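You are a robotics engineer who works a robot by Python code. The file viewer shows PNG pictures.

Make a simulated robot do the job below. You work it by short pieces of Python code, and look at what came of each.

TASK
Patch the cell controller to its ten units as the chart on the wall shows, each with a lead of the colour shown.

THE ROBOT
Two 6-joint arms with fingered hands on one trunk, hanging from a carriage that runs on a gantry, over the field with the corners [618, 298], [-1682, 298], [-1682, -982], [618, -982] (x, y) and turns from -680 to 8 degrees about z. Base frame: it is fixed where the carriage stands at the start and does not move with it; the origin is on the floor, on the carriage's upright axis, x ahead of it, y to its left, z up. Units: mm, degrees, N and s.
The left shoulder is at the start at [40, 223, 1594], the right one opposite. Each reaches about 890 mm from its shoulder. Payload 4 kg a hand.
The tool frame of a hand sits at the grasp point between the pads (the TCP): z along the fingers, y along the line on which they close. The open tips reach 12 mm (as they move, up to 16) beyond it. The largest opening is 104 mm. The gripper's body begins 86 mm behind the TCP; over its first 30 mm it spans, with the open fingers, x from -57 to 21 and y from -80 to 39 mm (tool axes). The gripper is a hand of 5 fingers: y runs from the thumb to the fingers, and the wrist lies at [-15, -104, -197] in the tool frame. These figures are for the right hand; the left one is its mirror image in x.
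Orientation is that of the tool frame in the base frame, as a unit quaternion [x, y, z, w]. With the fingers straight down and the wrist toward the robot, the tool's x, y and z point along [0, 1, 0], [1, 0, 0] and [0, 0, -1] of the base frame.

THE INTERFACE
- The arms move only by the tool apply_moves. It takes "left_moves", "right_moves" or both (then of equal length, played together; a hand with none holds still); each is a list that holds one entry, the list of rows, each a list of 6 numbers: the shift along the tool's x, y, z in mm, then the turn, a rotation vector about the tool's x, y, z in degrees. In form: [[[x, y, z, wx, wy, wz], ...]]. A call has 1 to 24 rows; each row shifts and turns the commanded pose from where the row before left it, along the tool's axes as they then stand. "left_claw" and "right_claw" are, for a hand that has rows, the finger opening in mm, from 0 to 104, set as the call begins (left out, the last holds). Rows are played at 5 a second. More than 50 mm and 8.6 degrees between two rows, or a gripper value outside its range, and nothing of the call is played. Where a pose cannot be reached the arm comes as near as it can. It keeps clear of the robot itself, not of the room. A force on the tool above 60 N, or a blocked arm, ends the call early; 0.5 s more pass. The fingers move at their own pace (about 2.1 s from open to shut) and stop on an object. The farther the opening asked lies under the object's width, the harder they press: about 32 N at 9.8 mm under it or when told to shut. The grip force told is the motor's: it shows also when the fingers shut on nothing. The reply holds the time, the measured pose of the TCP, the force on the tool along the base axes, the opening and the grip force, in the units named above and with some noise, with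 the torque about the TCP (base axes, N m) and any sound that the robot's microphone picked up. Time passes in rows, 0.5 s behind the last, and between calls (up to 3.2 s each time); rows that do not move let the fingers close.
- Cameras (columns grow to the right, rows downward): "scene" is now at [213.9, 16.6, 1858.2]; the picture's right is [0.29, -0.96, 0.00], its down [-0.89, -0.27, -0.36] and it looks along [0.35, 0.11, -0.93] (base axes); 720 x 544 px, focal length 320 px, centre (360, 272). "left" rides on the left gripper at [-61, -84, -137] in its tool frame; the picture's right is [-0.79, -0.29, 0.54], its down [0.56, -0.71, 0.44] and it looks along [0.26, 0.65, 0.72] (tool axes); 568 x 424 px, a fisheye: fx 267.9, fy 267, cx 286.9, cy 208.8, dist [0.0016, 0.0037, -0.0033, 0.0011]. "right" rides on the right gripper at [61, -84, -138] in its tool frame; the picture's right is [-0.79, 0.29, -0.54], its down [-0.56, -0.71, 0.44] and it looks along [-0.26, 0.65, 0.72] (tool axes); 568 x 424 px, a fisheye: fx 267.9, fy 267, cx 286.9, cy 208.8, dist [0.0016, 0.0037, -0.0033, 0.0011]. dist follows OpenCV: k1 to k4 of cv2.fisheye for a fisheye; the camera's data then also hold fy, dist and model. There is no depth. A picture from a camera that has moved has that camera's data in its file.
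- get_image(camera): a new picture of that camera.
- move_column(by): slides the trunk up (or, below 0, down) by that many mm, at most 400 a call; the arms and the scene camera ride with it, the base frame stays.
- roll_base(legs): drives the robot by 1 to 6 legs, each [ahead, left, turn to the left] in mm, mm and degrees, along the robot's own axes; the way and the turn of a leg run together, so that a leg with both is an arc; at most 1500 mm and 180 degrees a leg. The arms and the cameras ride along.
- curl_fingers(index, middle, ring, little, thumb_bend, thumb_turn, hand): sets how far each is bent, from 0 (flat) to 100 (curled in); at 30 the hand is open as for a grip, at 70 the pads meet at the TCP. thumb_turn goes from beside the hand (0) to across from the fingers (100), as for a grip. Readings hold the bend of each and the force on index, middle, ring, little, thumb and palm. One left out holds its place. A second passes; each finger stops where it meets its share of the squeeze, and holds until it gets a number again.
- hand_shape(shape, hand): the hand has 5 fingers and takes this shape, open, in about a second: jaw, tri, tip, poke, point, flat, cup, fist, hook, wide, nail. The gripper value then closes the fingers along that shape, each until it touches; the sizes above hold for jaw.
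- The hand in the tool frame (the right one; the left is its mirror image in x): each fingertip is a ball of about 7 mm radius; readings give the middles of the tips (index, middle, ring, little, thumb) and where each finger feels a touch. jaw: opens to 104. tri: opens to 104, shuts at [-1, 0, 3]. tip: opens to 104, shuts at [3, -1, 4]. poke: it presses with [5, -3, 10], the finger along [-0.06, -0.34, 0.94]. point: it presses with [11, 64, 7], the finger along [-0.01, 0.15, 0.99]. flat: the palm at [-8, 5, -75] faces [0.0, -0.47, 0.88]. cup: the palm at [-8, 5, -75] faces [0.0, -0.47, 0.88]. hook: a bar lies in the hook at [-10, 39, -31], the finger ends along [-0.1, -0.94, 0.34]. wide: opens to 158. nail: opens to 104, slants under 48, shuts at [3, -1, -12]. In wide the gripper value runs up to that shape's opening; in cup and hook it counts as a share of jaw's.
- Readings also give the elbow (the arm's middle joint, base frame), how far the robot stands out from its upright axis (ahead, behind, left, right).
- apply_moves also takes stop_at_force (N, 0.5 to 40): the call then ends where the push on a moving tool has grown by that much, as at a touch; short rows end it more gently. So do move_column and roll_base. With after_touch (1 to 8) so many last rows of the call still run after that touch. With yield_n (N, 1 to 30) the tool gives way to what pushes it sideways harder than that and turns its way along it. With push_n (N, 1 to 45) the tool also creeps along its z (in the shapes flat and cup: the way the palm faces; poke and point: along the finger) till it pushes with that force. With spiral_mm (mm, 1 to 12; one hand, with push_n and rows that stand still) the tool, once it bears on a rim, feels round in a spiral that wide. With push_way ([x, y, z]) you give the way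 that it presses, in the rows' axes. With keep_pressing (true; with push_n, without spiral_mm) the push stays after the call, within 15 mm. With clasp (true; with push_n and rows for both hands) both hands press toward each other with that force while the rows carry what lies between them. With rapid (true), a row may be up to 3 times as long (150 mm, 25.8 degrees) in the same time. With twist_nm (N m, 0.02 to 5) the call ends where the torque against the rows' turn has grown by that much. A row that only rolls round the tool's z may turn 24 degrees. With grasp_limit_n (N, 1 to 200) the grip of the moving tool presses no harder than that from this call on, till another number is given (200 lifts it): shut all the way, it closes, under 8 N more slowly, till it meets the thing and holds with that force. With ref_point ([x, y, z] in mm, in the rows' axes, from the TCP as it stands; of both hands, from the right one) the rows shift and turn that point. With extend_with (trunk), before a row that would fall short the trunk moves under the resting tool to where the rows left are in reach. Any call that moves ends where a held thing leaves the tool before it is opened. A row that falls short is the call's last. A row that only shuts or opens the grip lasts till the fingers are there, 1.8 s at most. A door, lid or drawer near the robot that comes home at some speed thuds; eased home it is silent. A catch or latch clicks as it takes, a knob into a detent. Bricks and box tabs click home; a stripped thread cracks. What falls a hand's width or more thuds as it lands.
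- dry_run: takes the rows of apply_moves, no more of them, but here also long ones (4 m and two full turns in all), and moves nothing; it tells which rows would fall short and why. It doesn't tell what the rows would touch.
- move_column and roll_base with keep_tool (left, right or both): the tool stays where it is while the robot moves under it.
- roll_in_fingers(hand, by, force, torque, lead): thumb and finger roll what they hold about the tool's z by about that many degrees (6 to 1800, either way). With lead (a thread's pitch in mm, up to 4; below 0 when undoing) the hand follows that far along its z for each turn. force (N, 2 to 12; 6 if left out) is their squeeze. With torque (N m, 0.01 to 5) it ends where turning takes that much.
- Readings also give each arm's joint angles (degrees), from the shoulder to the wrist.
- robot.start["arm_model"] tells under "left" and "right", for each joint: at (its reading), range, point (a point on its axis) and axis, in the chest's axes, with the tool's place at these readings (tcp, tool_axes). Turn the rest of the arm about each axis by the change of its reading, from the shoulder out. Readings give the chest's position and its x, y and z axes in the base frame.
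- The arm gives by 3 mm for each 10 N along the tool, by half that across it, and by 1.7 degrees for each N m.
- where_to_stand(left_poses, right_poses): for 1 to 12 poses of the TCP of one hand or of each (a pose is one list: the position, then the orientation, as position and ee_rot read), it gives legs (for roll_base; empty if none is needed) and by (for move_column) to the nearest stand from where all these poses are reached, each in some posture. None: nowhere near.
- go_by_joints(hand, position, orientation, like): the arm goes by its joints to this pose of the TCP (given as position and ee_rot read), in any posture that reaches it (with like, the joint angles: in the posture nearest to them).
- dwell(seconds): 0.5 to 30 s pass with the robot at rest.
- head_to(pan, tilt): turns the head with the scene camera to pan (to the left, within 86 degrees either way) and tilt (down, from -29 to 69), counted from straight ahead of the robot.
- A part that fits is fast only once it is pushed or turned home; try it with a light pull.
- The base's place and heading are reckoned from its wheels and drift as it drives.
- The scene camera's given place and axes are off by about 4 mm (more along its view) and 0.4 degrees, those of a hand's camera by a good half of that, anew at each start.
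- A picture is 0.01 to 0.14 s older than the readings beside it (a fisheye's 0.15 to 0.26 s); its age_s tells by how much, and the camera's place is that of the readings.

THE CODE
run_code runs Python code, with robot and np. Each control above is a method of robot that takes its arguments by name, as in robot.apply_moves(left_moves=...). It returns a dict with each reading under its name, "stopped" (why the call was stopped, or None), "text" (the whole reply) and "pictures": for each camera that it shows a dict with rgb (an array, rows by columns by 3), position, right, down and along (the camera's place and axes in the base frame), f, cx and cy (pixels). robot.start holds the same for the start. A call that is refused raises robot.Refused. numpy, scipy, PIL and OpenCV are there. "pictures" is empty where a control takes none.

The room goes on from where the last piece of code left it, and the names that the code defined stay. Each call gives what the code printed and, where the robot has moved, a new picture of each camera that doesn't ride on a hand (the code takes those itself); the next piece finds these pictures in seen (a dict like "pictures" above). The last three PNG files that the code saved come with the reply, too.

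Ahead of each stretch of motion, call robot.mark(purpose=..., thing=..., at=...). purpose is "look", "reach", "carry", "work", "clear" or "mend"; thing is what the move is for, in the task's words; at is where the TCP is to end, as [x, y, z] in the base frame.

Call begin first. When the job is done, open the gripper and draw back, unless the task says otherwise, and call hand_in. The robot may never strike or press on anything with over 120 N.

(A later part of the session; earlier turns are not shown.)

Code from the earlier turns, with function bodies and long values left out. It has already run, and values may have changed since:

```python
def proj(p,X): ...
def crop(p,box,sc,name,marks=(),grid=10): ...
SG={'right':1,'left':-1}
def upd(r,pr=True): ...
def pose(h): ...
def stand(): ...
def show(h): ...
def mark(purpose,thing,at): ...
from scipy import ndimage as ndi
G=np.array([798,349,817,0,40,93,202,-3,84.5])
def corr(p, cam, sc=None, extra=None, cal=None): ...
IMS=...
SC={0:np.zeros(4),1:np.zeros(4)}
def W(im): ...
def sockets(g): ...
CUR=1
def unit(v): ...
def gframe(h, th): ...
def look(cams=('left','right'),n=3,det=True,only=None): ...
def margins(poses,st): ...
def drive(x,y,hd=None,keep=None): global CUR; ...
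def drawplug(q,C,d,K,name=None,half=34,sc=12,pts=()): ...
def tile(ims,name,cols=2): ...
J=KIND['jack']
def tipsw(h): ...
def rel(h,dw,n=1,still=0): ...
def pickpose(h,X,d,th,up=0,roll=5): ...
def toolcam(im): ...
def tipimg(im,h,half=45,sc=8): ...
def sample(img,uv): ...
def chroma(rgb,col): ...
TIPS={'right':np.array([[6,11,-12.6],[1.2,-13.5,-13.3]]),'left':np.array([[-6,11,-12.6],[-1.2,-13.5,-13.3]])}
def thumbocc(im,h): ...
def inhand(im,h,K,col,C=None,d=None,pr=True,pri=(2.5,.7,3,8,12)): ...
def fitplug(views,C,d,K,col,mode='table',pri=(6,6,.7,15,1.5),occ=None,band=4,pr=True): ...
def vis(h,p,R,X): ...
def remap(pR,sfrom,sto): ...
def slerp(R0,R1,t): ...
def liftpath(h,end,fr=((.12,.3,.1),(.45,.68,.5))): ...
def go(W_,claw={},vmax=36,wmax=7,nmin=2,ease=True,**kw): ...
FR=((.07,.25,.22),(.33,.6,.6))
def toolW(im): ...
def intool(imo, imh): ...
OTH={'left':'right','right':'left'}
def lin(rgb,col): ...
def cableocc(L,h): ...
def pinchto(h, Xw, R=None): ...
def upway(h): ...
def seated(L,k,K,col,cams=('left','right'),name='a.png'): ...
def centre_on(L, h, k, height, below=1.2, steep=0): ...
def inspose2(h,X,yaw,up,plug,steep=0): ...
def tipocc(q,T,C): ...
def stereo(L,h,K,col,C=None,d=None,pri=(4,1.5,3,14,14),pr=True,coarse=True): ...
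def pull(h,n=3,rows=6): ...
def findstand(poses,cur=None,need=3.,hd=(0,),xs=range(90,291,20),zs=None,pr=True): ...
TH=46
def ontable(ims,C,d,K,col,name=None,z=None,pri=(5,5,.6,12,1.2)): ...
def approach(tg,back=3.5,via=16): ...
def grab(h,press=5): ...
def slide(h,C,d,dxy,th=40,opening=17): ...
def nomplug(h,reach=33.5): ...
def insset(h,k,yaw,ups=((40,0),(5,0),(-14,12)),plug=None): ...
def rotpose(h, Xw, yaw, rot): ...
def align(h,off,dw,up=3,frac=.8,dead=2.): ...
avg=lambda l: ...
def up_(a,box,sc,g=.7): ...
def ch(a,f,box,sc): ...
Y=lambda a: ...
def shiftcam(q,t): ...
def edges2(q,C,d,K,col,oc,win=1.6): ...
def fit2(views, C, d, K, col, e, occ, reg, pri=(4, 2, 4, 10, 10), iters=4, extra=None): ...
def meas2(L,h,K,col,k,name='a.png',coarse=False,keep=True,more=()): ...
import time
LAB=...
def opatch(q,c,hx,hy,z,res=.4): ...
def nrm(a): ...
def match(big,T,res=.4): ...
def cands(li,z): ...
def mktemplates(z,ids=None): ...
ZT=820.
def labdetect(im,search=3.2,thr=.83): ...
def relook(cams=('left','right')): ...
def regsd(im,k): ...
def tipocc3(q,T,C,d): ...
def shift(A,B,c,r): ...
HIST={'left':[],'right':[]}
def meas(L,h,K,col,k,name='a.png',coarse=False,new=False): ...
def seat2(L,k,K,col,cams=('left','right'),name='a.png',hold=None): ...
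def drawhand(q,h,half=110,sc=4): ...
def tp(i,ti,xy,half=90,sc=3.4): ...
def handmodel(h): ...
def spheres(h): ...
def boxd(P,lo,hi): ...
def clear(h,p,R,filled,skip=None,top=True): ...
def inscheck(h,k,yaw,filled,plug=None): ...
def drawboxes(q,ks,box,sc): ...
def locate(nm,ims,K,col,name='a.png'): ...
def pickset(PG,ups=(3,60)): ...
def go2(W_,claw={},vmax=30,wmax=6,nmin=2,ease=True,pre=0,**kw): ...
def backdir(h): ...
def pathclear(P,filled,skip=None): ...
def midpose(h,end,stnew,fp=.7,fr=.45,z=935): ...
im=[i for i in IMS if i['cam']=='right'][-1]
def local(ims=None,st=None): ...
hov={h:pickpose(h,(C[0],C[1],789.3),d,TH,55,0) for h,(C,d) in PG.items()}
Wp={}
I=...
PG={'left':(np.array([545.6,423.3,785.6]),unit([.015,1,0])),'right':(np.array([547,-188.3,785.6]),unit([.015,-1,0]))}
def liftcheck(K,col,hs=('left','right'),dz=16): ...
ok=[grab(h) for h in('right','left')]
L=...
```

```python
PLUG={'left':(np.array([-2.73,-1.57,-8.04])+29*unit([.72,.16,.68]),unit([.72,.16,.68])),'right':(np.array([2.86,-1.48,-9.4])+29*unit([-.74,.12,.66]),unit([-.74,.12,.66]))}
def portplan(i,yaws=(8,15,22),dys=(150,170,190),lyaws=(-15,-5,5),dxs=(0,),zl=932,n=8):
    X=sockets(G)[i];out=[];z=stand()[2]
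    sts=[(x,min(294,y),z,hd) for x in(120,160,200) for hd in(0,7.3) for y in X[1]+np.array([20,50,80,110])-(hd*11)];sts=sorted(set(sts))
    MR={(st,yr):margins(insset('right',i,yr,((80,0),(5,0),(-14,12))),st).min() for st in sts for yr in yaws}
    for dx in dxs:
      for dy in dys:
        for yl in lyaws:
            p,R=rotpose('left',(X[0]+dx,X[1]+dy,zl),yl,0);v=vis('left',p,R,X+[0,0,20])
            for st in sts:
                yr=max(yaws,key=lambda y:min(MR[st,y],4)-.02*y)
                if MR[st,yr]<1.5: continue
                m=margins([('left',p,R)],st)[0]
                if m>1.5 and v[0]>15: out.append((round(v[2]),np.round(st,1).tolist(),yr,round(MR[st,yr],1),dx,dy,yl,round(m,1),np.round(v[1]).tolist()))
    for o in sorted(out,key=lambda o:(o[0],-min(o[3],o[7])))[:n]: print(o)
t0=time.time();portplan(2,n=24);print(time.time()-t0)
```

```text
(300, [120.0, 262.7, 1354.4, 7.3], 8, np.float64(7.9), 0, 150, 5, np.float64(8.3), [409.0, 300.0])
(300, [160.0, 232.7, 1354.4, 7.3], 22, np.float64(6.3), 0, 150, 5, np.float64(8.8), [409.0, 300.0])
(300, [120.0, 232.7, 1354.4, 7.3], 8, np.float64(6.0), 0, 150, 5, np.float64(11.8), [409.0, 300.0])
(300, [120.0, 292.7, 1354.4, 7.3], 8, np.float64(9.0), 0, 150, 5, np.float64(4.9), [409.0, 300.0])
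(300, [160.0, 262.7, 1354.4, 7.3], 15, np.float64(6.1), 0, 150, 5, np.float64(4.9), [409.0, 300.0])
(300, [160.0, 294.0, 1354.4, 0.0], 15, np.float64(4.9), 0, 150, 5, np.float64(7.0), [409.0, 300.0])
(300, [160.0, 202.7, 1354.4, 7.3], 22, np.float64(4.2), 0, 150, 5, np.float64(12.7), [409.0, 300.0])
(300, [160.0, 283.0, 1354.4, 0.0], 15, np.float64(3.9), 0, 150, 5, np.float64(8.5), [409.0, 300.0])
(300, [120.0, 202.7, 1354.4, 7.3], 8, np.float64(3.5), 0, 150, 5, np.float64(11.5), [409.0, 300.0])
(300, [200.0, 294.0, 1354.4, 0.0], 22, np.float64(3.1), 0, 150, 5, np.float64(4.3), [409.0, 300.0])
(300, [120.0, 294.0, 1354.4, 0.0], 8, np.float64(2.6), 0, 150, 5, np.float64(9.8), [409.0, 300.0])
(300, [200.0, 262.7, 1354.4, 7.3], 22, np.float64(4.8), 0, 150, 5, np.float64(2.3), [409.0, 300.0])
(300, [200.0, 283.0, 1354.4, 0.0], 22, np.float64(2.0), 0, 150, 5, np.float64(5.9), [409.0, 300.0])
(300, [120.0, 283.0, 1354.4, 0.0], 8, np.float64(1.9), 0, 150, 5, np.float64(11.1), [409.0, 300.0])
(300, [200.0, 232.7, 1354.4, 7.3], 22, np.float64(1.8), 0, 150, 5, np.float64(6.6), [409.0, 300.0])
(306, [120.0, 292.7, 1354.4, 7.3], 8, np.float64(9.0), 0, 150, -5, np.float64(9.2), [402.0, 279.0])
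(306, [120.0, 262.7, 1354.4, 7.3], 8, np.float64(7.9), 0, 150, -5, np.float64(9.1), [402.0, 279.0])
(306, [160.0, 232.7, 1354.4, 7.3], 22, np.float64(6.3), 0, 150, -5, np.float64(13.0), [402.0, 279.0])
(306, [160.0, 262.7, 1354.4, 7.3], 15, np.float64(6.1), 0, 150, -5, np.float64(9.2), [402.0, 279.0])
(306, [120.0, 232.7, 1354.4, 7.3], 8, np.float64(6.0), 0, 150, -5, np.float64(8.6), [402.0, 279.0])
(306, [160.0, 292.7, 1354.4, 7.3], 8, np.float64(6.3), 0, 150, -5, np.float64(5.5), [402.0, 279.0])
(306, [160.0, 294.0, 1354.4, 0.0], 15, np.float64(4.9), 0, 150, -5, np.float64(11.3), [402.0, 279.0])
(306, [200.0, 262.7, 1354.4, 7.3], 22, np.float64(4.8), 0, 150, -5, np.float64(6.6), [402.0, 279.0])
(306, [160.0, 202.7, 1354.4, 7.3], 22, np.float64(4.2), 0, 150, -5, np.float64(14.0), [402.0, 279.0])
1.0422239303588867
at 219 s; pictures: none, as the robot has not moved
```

```python
portplan(2,dys=(170,185),lyaws=(10,18),zl=925,n=40)
```

```text
(297, [120.0, 232.7, 1354.4, 7.3], 8, np.float64(6.0), 0, 170, 18, np.float64(8.5), [432.0, 331.0])
(297, [160.0, 232.7, 1354.4, 7.3], 22, np.float64(6.3), 0, 170, 18, np.float64(5.9), [432.0, 331.0])
(297, [120.0, 262.7, 1354.4, 7.3], 8, np.float64(7.9), 0, 170, 18, np.float64(4.9), [432.0, 331.0])
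(297, [160.0, 202.7, 1354.4, 7.3], 22, np.float64(4.2), 0, 170, 18, np.float64(9.9), [432.0, 331.0])
(297, [160.0, 283.0, 1354.4, 0.0], 15, np.float64(3.9), 0, 170, 18, np.float64(5.3), [432.0, 331.0])
(297, [160.0, 294.0, 1354.4, 0.0], 15, np.float64(4.9), 0, 170, 18, np.float64(3.8), [432.0, 331.0])
(297, [120.0, 202.7, 1354.4, 7.3], 8, np.float64(3.5), 0, 170, 18, np.float64(12.2), [432.0, 331.0])
(297, [120.0, 294.0, 1354.4, 0.0], 8, np.float64(2.6), 0, 170, 18, np.float64(6.7), [432.0, 331.0])
(297, [200.0, 283.0, 1354.4, 0.0], 22, np.float64(2.0), 0, 170, 18, np.float64(3.4), [432.0, 331.0])
(297, [120.0, 283.0, 1354.4, 0.0], 8, np.float64(1.9), 0, 170, 18, np.float64(8.1), [432.0, 331.0])
(297, [160.0, 262.7, 1354.4, 7.3], 15, np.float64(6.1), 0, 170, 18, np.float64(1.9), [432.0, 331.0])
(297, [200.0, 232.7, 1354.4, 7.3], 22, np.float64(1.8), 0, 170, 18, np.float64(3.7), [432.0, 331.0])
(297, [200.0, 294.0, 1354.4, 0.0], 22, np.float64(3.1), 0, 170, 18, np.float64(1.7), [432.0, 331.0])
(303, [120.0, 262.7, 1354.4, 7.3], 8, np.float64(7.9), 0, 170, 10, np.float64(8.5), [429.0, 310.0])
(303, [160.0, 232.7, 1354.4, 7.3], 22, np.float64(6.3), 0, 170, 10, np.float64(9.3), [429.0, 310.0])
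(303, [120.0, 232.7, 1354.4, 7.3], 8, np.float64(6.0), 0, 170, 10, np.float64(12.1), [429.0, 310.0])
(303, [160.0, 262.7, 1354.4, 7.3], 15, np.float64(6.1), 0, 170, 10, np.float64(5.4), [429.0, 310.0])
(303, [120.0, 292.7, 1354.4, 7.3], 8, np.float64(9.0), 0, 170, 10, np.float64(5.0), [429.0, 310.0])
(303, [160.0, 294.0, 1354.4, 0.0], 15, np.float64(4.9), 0, 170, 10, np.float64(7.5), [429.0, 310.0])
(303, [160.0, 202.7, 1354.4, 7.3], 22, np.float64(4.2), 0, 170, 10, np.float64(13.3), [429.0, 310.0])
(303, [160.0, 283.0, 1354.4, 0.0], 15, np.float64(3.9), 0, 170, 10, np.float64(9.0), [429.0, 310.0])
(303, [120.0, 202.7, 1354.4, 7.3], 8, np.float64(3.5), 0, 170, 10, np.float64(11.9), [429.0, 310.0])
(303, [200.0, 294.0, 1354.4, 0.0], 22, np.float64(3.1), 0, 170, 10, np.float64(5.2), [429.0, 310.0])
(303, [200.0, 262.7, 1354.4, 7.3], 22, np.float64(4.8), 0, 170, 10, np.float64(3.0), [429.0, 310.0])
(303, [120.0, 294.0, 1354.4, 0.0], 8, np.float64(2.6), 0, 170, 10, np.float64(10.1), [429.0, 310.0])
(303, [200.0, 283.0, 1354.4, 0.0], 22, np.float64(2.0), 0, 170, 10, np.float64(6.9), [429.0, 310.0])
(303, [120.0, 283.0, 1354.4, 0.0], 8, np.float64(1.9), 0, 170, 10, np.float64(11.5), [429.0, 310.0])
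(303, [200.0, 232.7, 1354.4, 7.3], 22, np.float64(1.8), 0, 170, 10, np.float64(7.4), [429.0, 310.0])
(303, [160.0, 292.7, 1354.4, 7.3], 8, np.float64(6.3), 0, 170, 10, np.float64(1.6), [429.0, 310.0])
(306, [120.0, 262.7, 1354.4, 7.3], 8, np.float64(7.9), 0, 185, 18, np.float64(6.7), [442.0, 332.0])
(306, [160.0, 232.7, 1354.4, 7.3], 22, np.float64(6.3), 0, 185, 18, np.float64(7.9), [442.0, 332.0])
(306, [120.0, 232.7, 1354.4, 7.3], 8, np.float64(6.0), 0, 185, 18, np.float64(10.3), [442.0, 332.0])
(306, [160.0, 294.0, 1354.4, 0.0], 15, np.float64(4.9), 0, 185, 18, np.float64(5.9), [442.0, 332.0])
(306, [160.0, 202.7, 1354.4, 7.3], 22, np.float64(4.2), 0, 185, 18, np.float64(11.9), [442.0, 332.0])
(306, [160.0, 262.7, 1354.4, 7.3], 15, np.float64(6.1), 0, 185, 18, np.float64(3.9), [442.0, 332.0])
(306, [160.0, 283.0, 1354.4, 0.0], 15, np.float64(3.9), 0, 185, 18, np.float64(7.4), [442.0, 332.0])
(306, [120.0, 202.7, 1354.4, 7.3], 8, np.float64(3.5), 0, 185, 18, np.float64(13.2), [442.0, 332.0])
(306, [120.0, 292.7, 1354.4, 7.3], 8, np.float64(9.0), 0, 185, 18, np.float64(3.2), [442.0, 332.0])
(306, [200.0, 294.0, 1354.4, 0.0], 22, np.float64(3.1), 0, 185, 18, np.float64(4.1), [442.0, 332.0])
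(306, [120.0, 294.0, 1354.4, 0.0], 8, np.float64(2.6), 0, 185, 18, np.float64(8.6), [442.0, 332.0])
at 219 s; pictures: none, as the robot has not moved
```

```python
def carry(st,eR,eL,thing,z=962,fr=FR):
    E={'right':eR,'left':eL};Wp={}
    for h in E:
        p,R=remap(E[h],st,stand());p=p.copy();p[2]+=z-(p+R@TIPS[h].mean(0))[2];Wp[h]=liftpath(h,(p,R),fr)
    mark('carry',thing,eR[0])
    r=go2(Wp,vmax=28,wmax=6)
    for h in E: show(h)
    if r['stopped']: return False
    r=drive(st[0],st[1],st[3]);return not r['stopped']
ST2=(135,245,stand()[2],7.0);X=sockets(G)
eR=inspose2('right',X[2],10,7,PLUG['right']);eL=rotpose('left',(795,435,925),12,0)
print(margins([('right',*eR),('left',*eL)],ST2))
ok=carry(ST2,eR,eL,'green lead to controller port 3')
L=relook(('left','right','scene'))
I=[]
for h in('left','right'):
    show(h);C,d,ims=stereo(L,h,J,'g');I+=ims
tile(I,'a.png');tile([crop(L[c]['p'],(0,0,568,424),1.7,None,grid=50) for c in('left','right')],'b.png')
```

```text
[9.42 8.93]
 chk right rows 19 err 0.0 margin 2.6 dq 11 minq6 45 [ 29.85  -8.59  73.54  27.65 -62.95  23.23]
 chk left rows 19 err 0.0 margin 2.1 dq 10 minq6 45 [ 30.95  -6.85  72.51  19.97 -60.31  29.67]
t 223.4 stopped None left joints allow a turn about the tool's z of: [70.0, -80.0] | right joints allow a turn about the tool's z of: [90.0, -60.0]
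right p [677.9, 64.1, 948.0] F [-0.2, 0.4, 0.7] w 5.8 gf 5.8 ff [4.5, 0.1, 0.1, 0.0, 4.8, 0.1] q [ 29.8  -8.9  73.3  27.4 -62.9  22.9]
left p [699.3, 219.9, 947.0] F [-0.5, 0.0, -0.4] w 6.7 gf 4.9 ff [4.2, 0.1, 0.0, 0.1, 4.3, 0.1] q [ 30.9  -7.   72.3  19.9 -60.3  29.5]
t 225.3 stopped None 
stand [ 137.2   244.7  1354.2     7.04]
[(8, 9, 0.36, [-0.29, -0.25, -0.05]), (1, 7, 0.36, [0.45, 0.33, 0.27]), (9, 0, 0.99, [-0.07, 0.11, -0.05])]
left p [796.8, 427.5, 948.0] F [-0.2, -0.2, 0.5] w 6.7 gf 5.5 ff [4.2, 0.0, 0.1, 0.0, 4.4, 0.1] q [ 30.7  -7.1  72.6  19.7 -60.3  29.5]
left C [-3.4  -0.99 -7.37] d [0.72 0.18 0.67] along 3.4 below 4.0 eoff 0.2 tilt n -3.8 e 3.1 sd [0.39 0.58] rms 0.81 [22, 24]
right p [794.9, 271.3, 948.9] F [1.0, 0.2, 0.2] w 5.8 gf 5.2 ff [4.5, 0.0, 0.1, 0.0, 4.9, 0.1] q [ 29.8  -8.8  73.4  27.3 -62.9  22.9]
right C [  4.08  -3.13 -11.31] d [-0.75  0.18  0.64] along -0.1 below 1.6 eoff -1.1 tilt n -6.1 e 3.0 sd [0.39 0.46] rms 0.70 [24, 26]
at 226 s; pictures: scene, a.png, b.png
```

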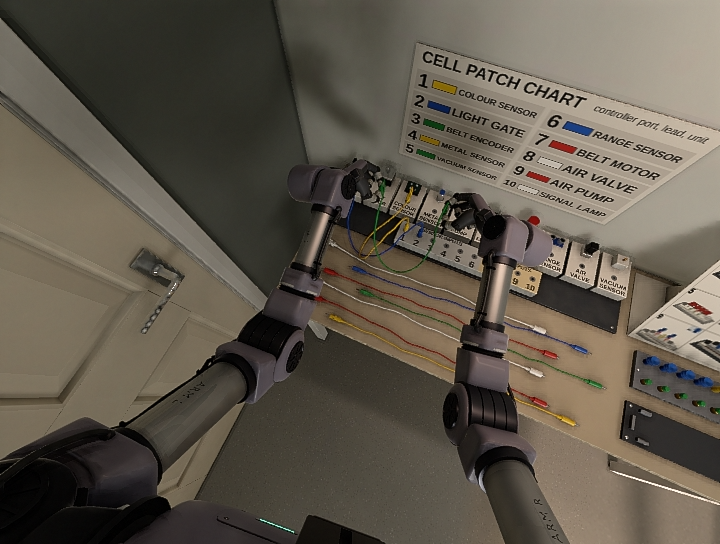

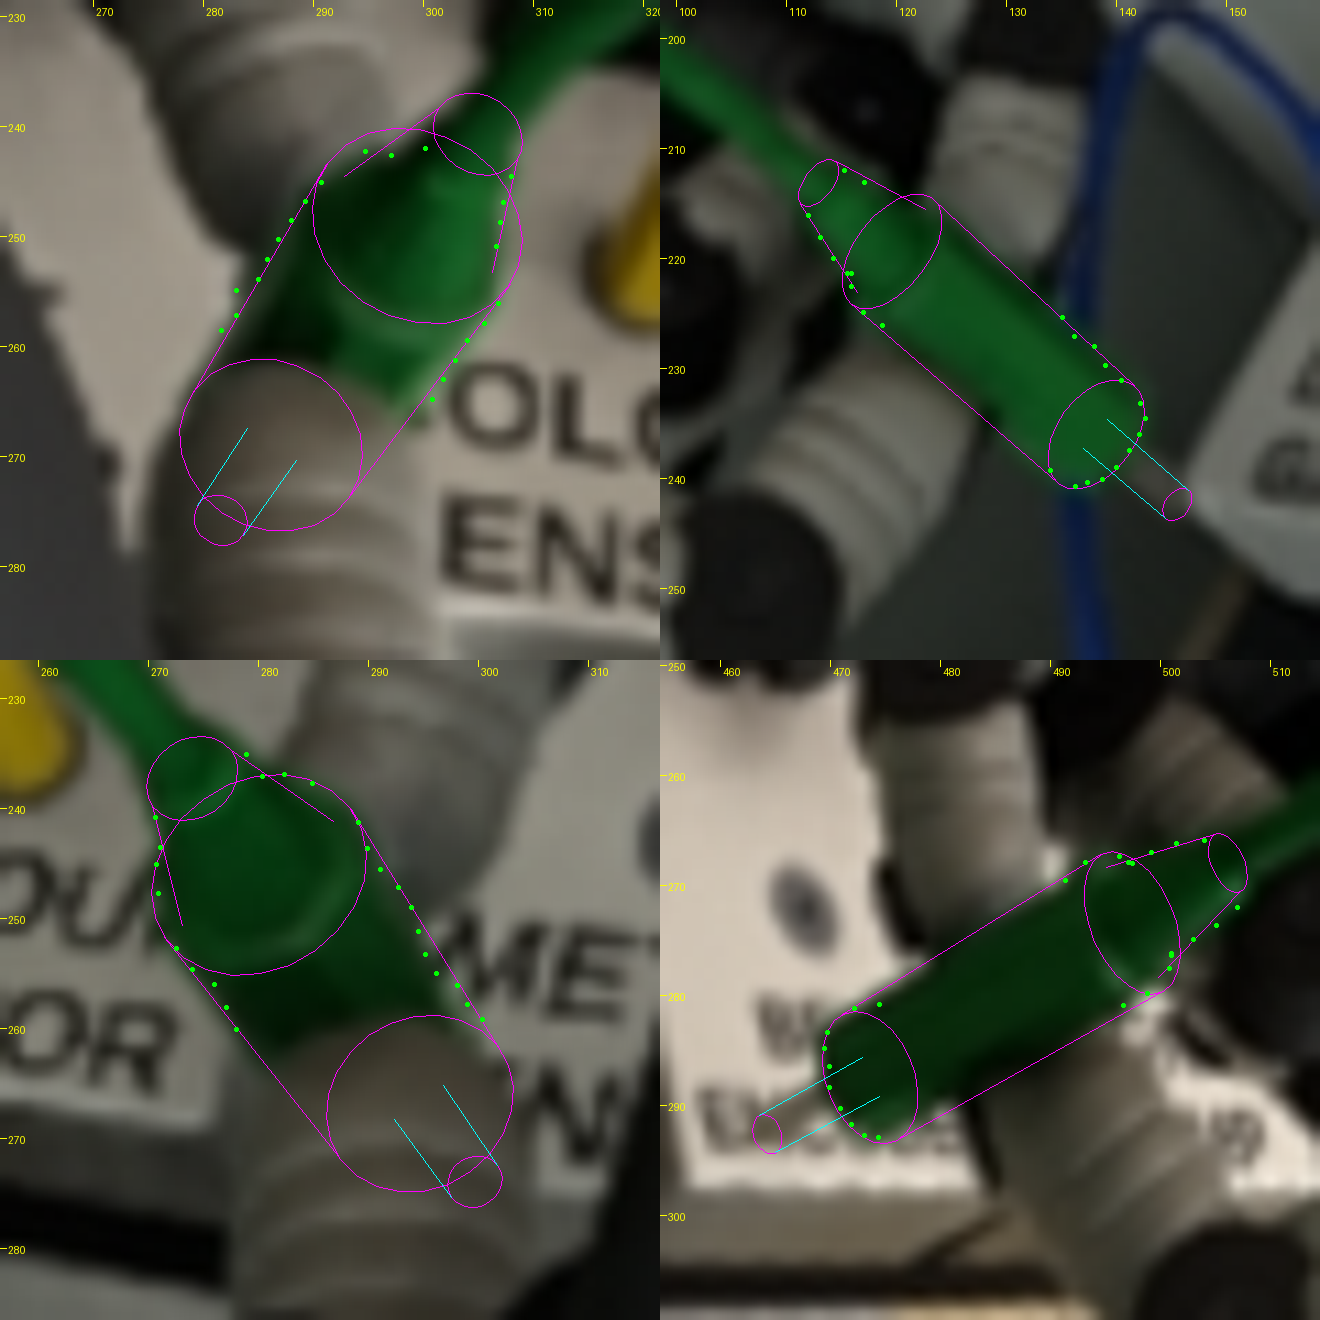

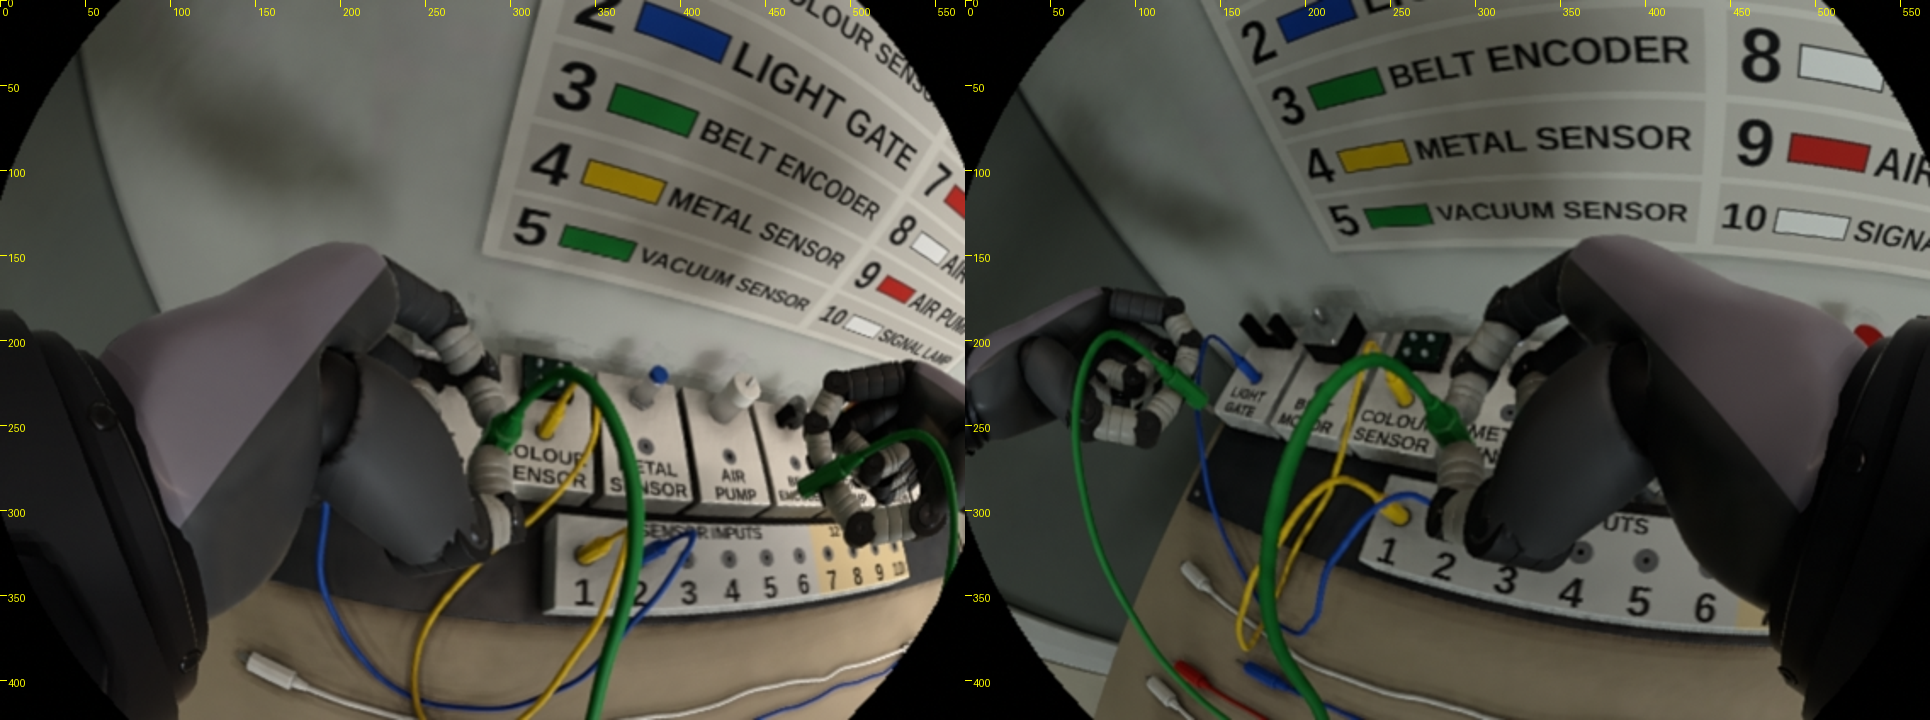

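```python
meas(L,'left',J,'g',15,None,True,True);meas(L,'right',J,'g',2,None,True,True)
X=sockets(G)
eR=inspose2('right',X[2],10,5,PLUG['right']);eL=rotpose('left',(797,435,928),12,0)
eR2=inspose2('right',X[2]+[0,-3,0],10,40,PLUG['right']);pl,Rl=pose('left')
r=go2({'right':[eR2,eR],'left':[((pl+eL[0])/2,Rl),eL]},vmax=22)
show('right');L=relook();off,dw=meas(L,'right',J,'g',2)
```

```text
tip-socket [-89.07 311.94 105.63] sd [0.44 0.42 0.44] lean [2.6  6.17] | along 5.0 below 3.4 tilt n -5.4 e 3.8 rms 0.74 [22, 40] nu [ 0.03  0.01  0.02 -0.31 -0.35 -0.07 -0.25  0.12]
tip-socket [  1.95   3.71 109.96] sd [0.29 0.39 0.35] lean [2.97 0.82] | along 0.2 below 2.4 tilt n -4.1 e 2.9 rms 0.77 [24, 34] nu [ 0.02 -0.01  0.   -0.01 -0.02  0.01 -0.   -0.29]
 chk right rows 7 err 0.0 margin 6.3 dq 5 minq6 48 [ 34.02  -6.76  49.28  35.15 -48.44  12.63]
 chk left rows 7 err 0.0 margin 8.2 dq 1 minq6 55 [ 30.59  -6.43  67.22  21.81 -55.14  26.99]
t 227.9 stopped None left joints allow a turn about the tool's z of: [50.0, -80.0] | right joints allow a turn about the tool's z of: [60.0, -20.0]
right p [794.4, 267.1, 842.9] F [0.1, -0.2, -0.4] w 6.2 gf 5.2 ff [4.8, 0.0, 0.1, 0.0, 5.0, 0.0] q [ 34.1  -6.5  48.8  35.8 -48.1  12. ]
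[(3, 5, 0.34, [-0.08, 0.06, -0.28]), (2, 9, 2.81, [0.38, 0.72, -0.5])]
tip-socket [ 0.13 -2.51  3.4 ] sd [0.35 0.5  0.47] lean [ 0.53 -2.8 ] | along 0.4 below 1.3 tilt n -7.1 e 2.9 rms 0.79 [24, 30] nu [ 0.2  -0.01  0.08  0.14 -0.2   0.01 -0.08 -0.31]
  averaged [-0.12 -1.52  3.34] lean [ 0.27 -1.34] | blend [ 0.01 -2.01  3.37]
at 228 s; pictures: scene, a.png
```

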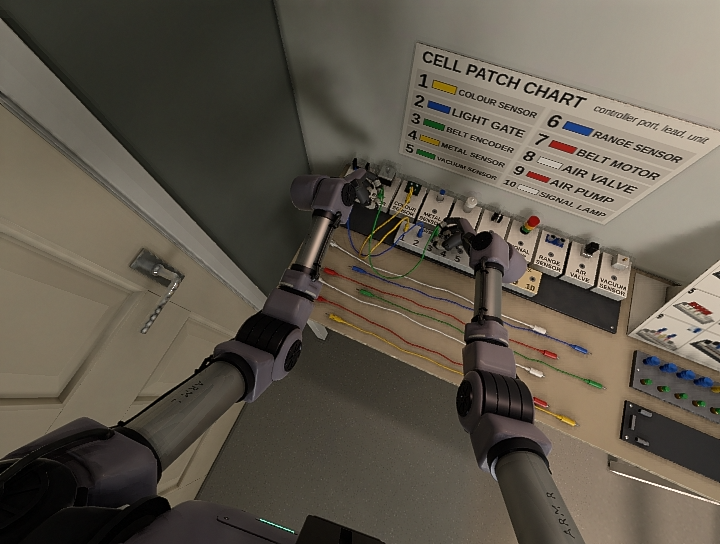

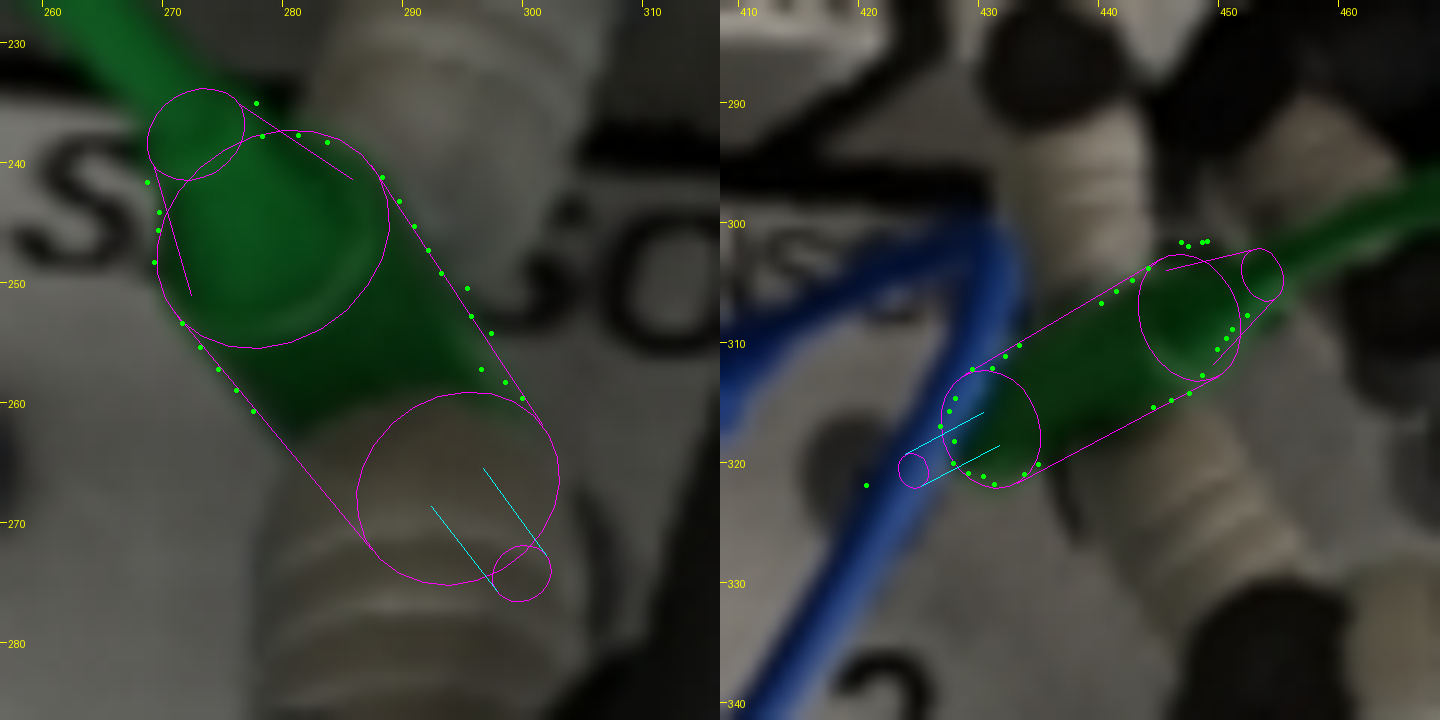

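```python
def resid(im):
    q=W(im);X=sockets(G)
    print([(k,np.round(uv-proj(q,X[k]),1).tolist()) for k,uv in im['obs'].items()],[(l,np.round(uv-proj(q,np.r_[LAB[l],ZT]),1).tolist()) for l,uv in im.get('lab',{}).items()])
resid(L['right'])
mark('carry','green lead plug to controller port 3',pose('right')[0]+[0,2,-10])
r=upd(robot.apply_moves(right_moves=[rel('right',(0,1.8,-0.8),1,1)]));show('right')
L=relook();resid(L['right']);off,dw=meas(L,'right',J,'g',2)
```

```text
[(11, [2.4, -1.1]), (13, [-0.0, 0.1])] [(0, [-0.1, 0.1]), (1, [0.1, -0.0]), (2, [-0.0, 0.0]), (4, [0.0, -0.0]), (5, [-0.1, -0.0]), (6, [-0.2, -0.1]), (20, [-0.1, -0.2]), (21, [-0.0, -0.3]), (24, [0.1, -0.4])]
t 228.8 stopped None right joints allow a turn about the tool's z of: [60.0, -20.0]
right p [795.3, 269.8, 843.9] F [0.8, 0.6, -0.8] w 6.2 gf 4.9 ff [4.7, 0.0, 0.0, 0.0, 5.0, 0.0] q [ 34.3  -6.7  48.4  35.6 -47.9  12.1]
[(3, 5, 0.27, [-0.23, -0.06, -0.16]), (1, 9, 0.32, [-0.17, -0.21, -0.5])]
[(13, [0.0, 0.2])] [(0, [-0.0, 0.0]), (1, [0.1, -0.0]), (2, [-0.0, -0.0]), (4, [0.1, -0.1]), (5, [-0.1, -0.0]), (6, [-0.2, 0.0]), (20, [0.1, -0.0]), (21, [0.0, -0.2]), (24, [-0.0, -0.2])]
tip-socket [-2.32 -4.04  5.37] sd [0.49 0.57 0.43] lean [-3.75 -9.09] | along -0.9 below -0.1 tilt n -12.6 e -2.6 rms 0.80 [24, 27] nu [ 0.23 -0.02  0.09  0.06 -0.22  0.02 -0.1  -0.21]
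  averaged [-0.67 -0.62  3.91] lean [-0.97 -3.9 ] | blend [-1.5  -2.33  4.64]
at 229 s; pictures: scene, a.png
```

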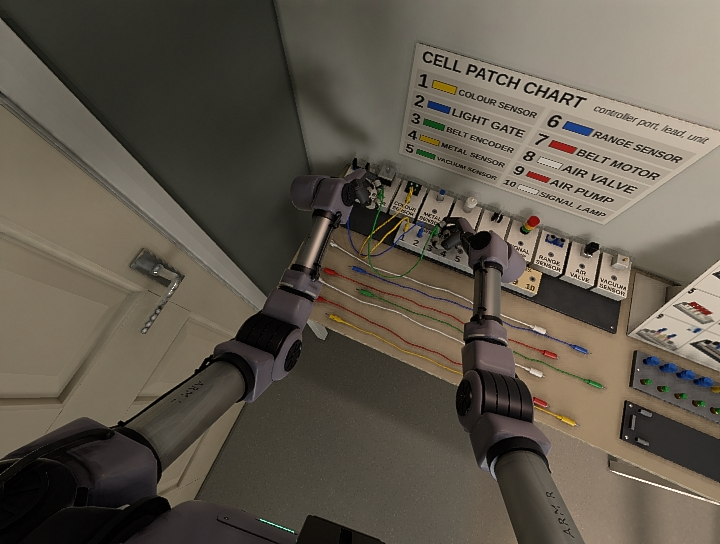

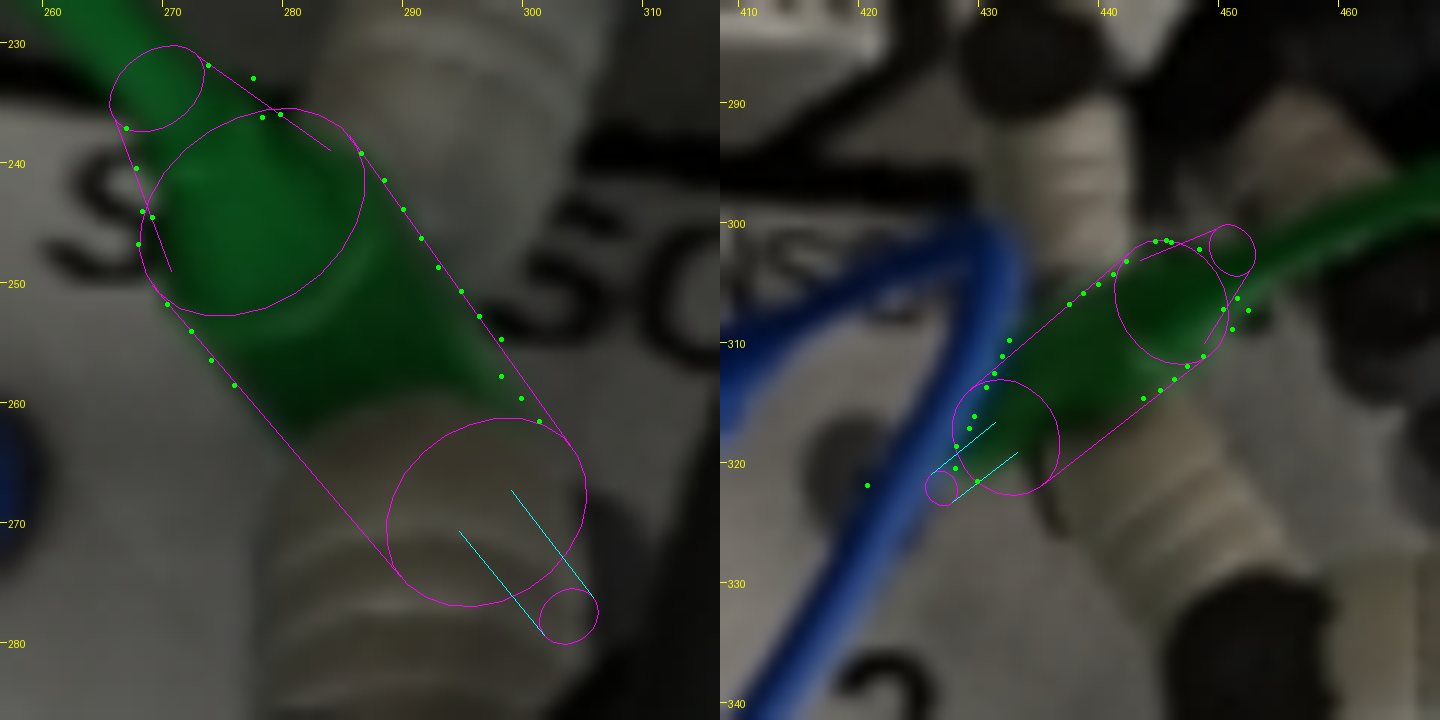

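```python
def othermask(q,col):
    m=np.zeros(q['rgb'].shape[:2],bool)
    for c in 'ybgr':
        if c!=col: m|=(chroma(q['rgb'],c)>.6)&(chroma(q['rgb'],c)>(chroma(q['rgb'],col) if col!='w' else 0))
    D=ndi.distance_transform_edt(~m).astype(np.float32)
    return lambda U: sample(D,U)[:,0]<2.2
def both(a,b): return lambda U: a(U)|b(U)
AIR={}
def meas(L,h,K,col,k,name='a.png',air=False,sp=(.7,2.),coarse=None):
    p,R=toolW(L[h]);Lt=15+K['Lp'];t,d=PLUG[h] if air else AIR[h];C=t-Lt*d;o=OTH[h]
    T=L[h]['tips'][h][[0,4]];c,a,e=gframe(h,46)
    vo=intool(L[o],L[h]);oc=[thumbocc(L[h],h),tipocc3(vo,T,C,d)]
    if (air if coarse is None else coarse) and col!='w': C,d=fitplug([toolcam(L[h]),vo],C,d,K,col,mode=e,pri=(4,1.5,3,14,14),occ=oc,pr=False);oc[1]=tipocc3(vo,T,C,d)
    oc=[both(oc[0],othermask(L[h]['p'],col)),both(oc[1],othermask(L[o]['p'],col))]
    Cw,dw=p+R@C,R@d
    ex=None if air else (lambda Cc,dc:np.r_[(Cc-Cw)/sp[0],(dc-dw)/np.radians(sp[1])])
    F=fit2([W(L[h]),W(L[o])],Cw,dw,K,col,R@e,oc,[regsd(L[h],k),regsd(L[o],k)],extra=ex,iters=4)
    Xs=sockets(G)[k];tip=F['C']+Lt*F['d'];Ct=R.T@(F['C']-F['nu'][0,:3]-p);dt=R.T@F['d'];PLUG[h]=(Ct+Lt*dt,dt)
    if air: AIR[h]=PLUG[h];AIR[h+'im']=L[h]
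    n=np.cross(a,e);n=n if n[2]>0 else -n;m=T.mean(0);oo=m-Ct;oo-=np.dot(oo,dt)*dt
    print(h,'tip-socket',tip-Xs,'sd',F['sd'],'lean',np.degrees(F['d'][:2]),'| along %.1f below %.1f tilt n %.1f e %.1f'%(np.dot(Ct-m,dt),-oo@n,np.degrees(np.arcsin(dt@n)),np.degrees(np.arcsin(dt@e))),'rms %.2f'%F['rms'],[len(x) for x in F['E']])
    if not air:
        A_,B_=[lin(x['p']['rgb'],col) for x in(AIR[h+'im'],L[h])];qc=toolcam(L[h]);uv=proj(qc,AIR[h][0]-(Lt+17)*AIR[h][1])
        print('   by the in-air lie',p+R@AIR[h][0]-Xs,'| rear moved px',shift(A_,B_,uv,10),'tips moved',(T-AIR[h+'im']['tips'][h][[0,4]]).ravel())
    I=[drawplug(F['cams'][0],F['C'],F['d'],K,half=30,sc=11,pts=F['E'][0]),drawplug(F['cams'][1],F['C'],F['d'],K,half=30,sc=11,pts=list(F['E'][1])+[proj(F['cams'][1],Xs)])]
    if name: tile(I,name)
    LASTI[h]=I
    return tip-Xs,F['d']
LASTI={}
def lookpair(n):
    return {'left':[i for i in IMS if i['cam']=='left'][n],'right':[i for i in IMS if i['cam']=='right'][n]}
PLUG['right']=HIST['right'][0];La=lookpair(-3)
meas(La,'left',J,'g',15,None,air=True);meas(La,'right',J,'g',2,None,air=True);I=LASTI['right']
meas(lookpair(-2),'right',J,'g',2,None);I+=LASTI['right']
off,dw=meas(L,'right',J,'g',2,None);tile(I+LASTI['right'],'a.png',2)
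```

```text
left tip-socket [-89.34 311.68 105.48] sd [0.48 0.41 0.46] lean [2.62 5.93] | along 5.3 below 3.5 tilt n -5.1 e 3.7 rms 0.72 [22, 33]
right tip-socket [  1.75   3.65 110.  ] sd [0.29 0.39 0.35] lean [3.06 0.83] | along 0.3 below 2.4 tilt n -4.2 e 2.9 rms 0.78 [24, 34]
right tip-socket [ 0.53 -1.63  3.35] sd [0.42 0.56 0.42] lean [ 1.21 -1.57] | along 0.4 below 1.5 tilt n -6.0 e 3.8 rms 0.72 [24, 19]
   by the in-air lie [-0.16 -0.51  3.32] | rear moved px [-0.64  1.04] tips moved [ 1.  -0.4  0.7  0.   0.   0. ]
right tip-socket [1.03 0.8  3.39] sd [0.43 0.59 0.4 ] lean [ 1.05 -2.44] | along 0.3 below 1.3 tilt n -6.9 e 3.3 rms 0.74 [23, 17]
   by the in-air lie [0.24 2.08 3.2 ] | rear moved px [-0.54  1.15] tips moved [ 1.  -0.4  0.7  1.1  0.9  0.6]
at 229 s; pictures: a.png
```

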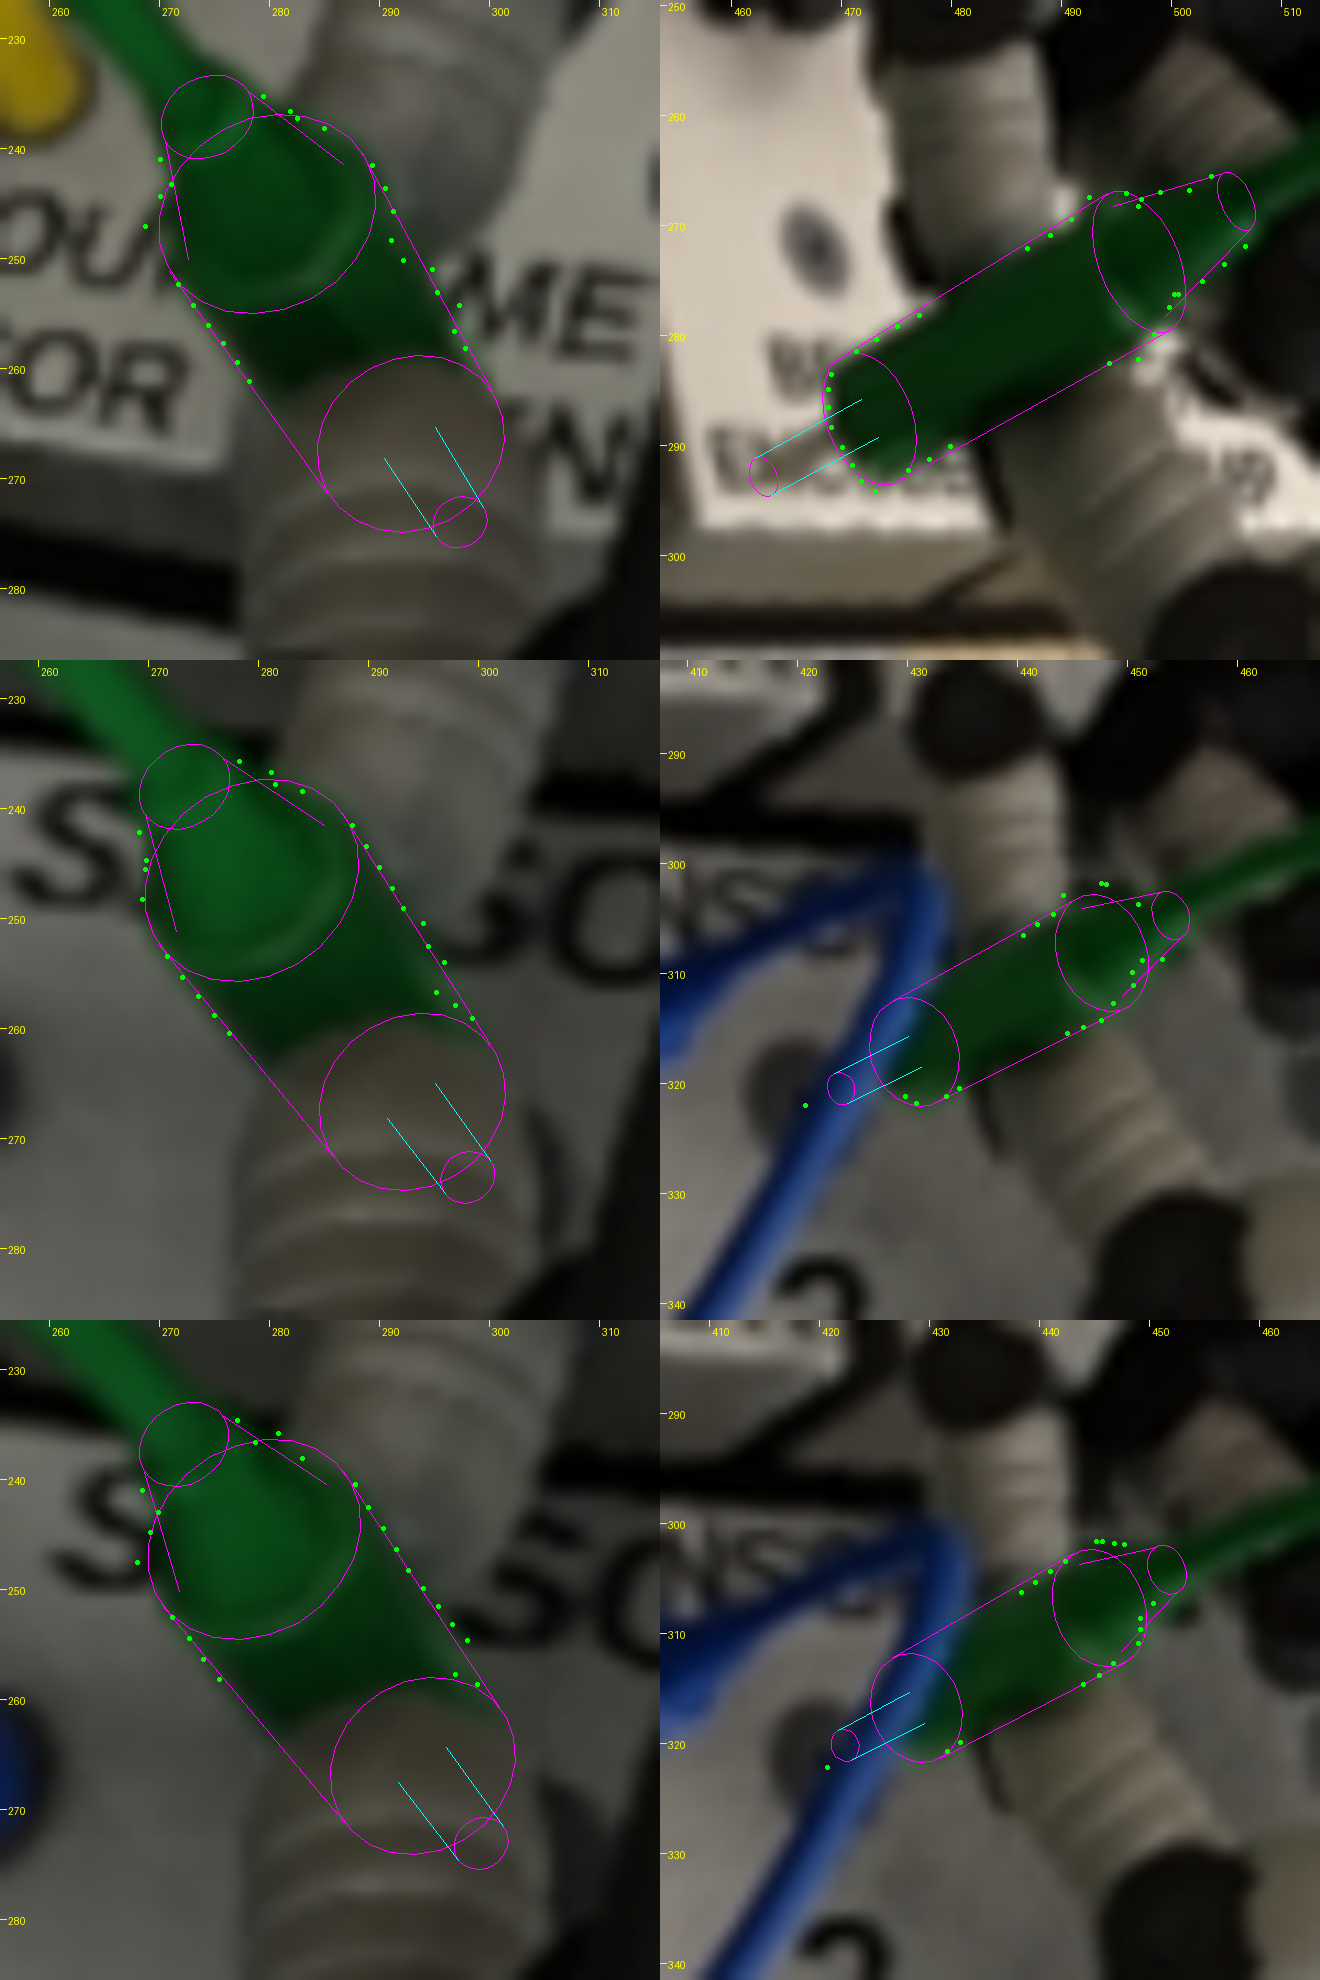

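```python
def feed(h,off,depth=7.,stop=5):
    z0=pose(h)[0][2];dz=off[2]+depth-.8
    r=upd(robot.apply_moves(**{h+'_moves':[rel(h,(-off[0],-off[1],-.8),1,0)+rel(h,(0,0,-dz),7)]},stop_at_force=stop))
    show(h);print('went %.1f of %.1f'%(z0-pose(h)[0][2],dz+.8));return r
r=feed('right',(1.0,1.0,3.4))
L=relook();off,dw=meas(L,'right',J,'g',2,sp=(1.5,4))
```

```text
t 230.9 stopped None right joints allow a turn about the tool's z of: [50.0, -20.0]
right p [793.4, 267.2, 833.7] F [1.2, 0.4, 3.2] w 6.6 gf 9.2 ff [6.7, 0.0, 0.1, 0.1, 5.9, 0.1] q [ 34.6  -6.4  46.5  37.  -46.6  10.4]
went 10.2 of 10.4
[(5, 5, 0.25, [-0.1, -0.15, -0.23]), (2, 7, 1.37, [0.47, 0.16, -0.43])]
right tip-socket [-0.21  1.02 -4.3 ] sd [0.56 0.69 0.46] lean [1.99 2.2 ] | along 0.2 below 1.4 tilt n -2.4 e 5.1 rms 0.58 [20, 15]
   by the in-air lie [-1.17 -0.11 -4.72] | rear moved px [0.19 1.67] tips moved [ 1.  -0.4  0.7  1.1  0.9  0.6]
at 231 s; pictures: scene, a.png
```

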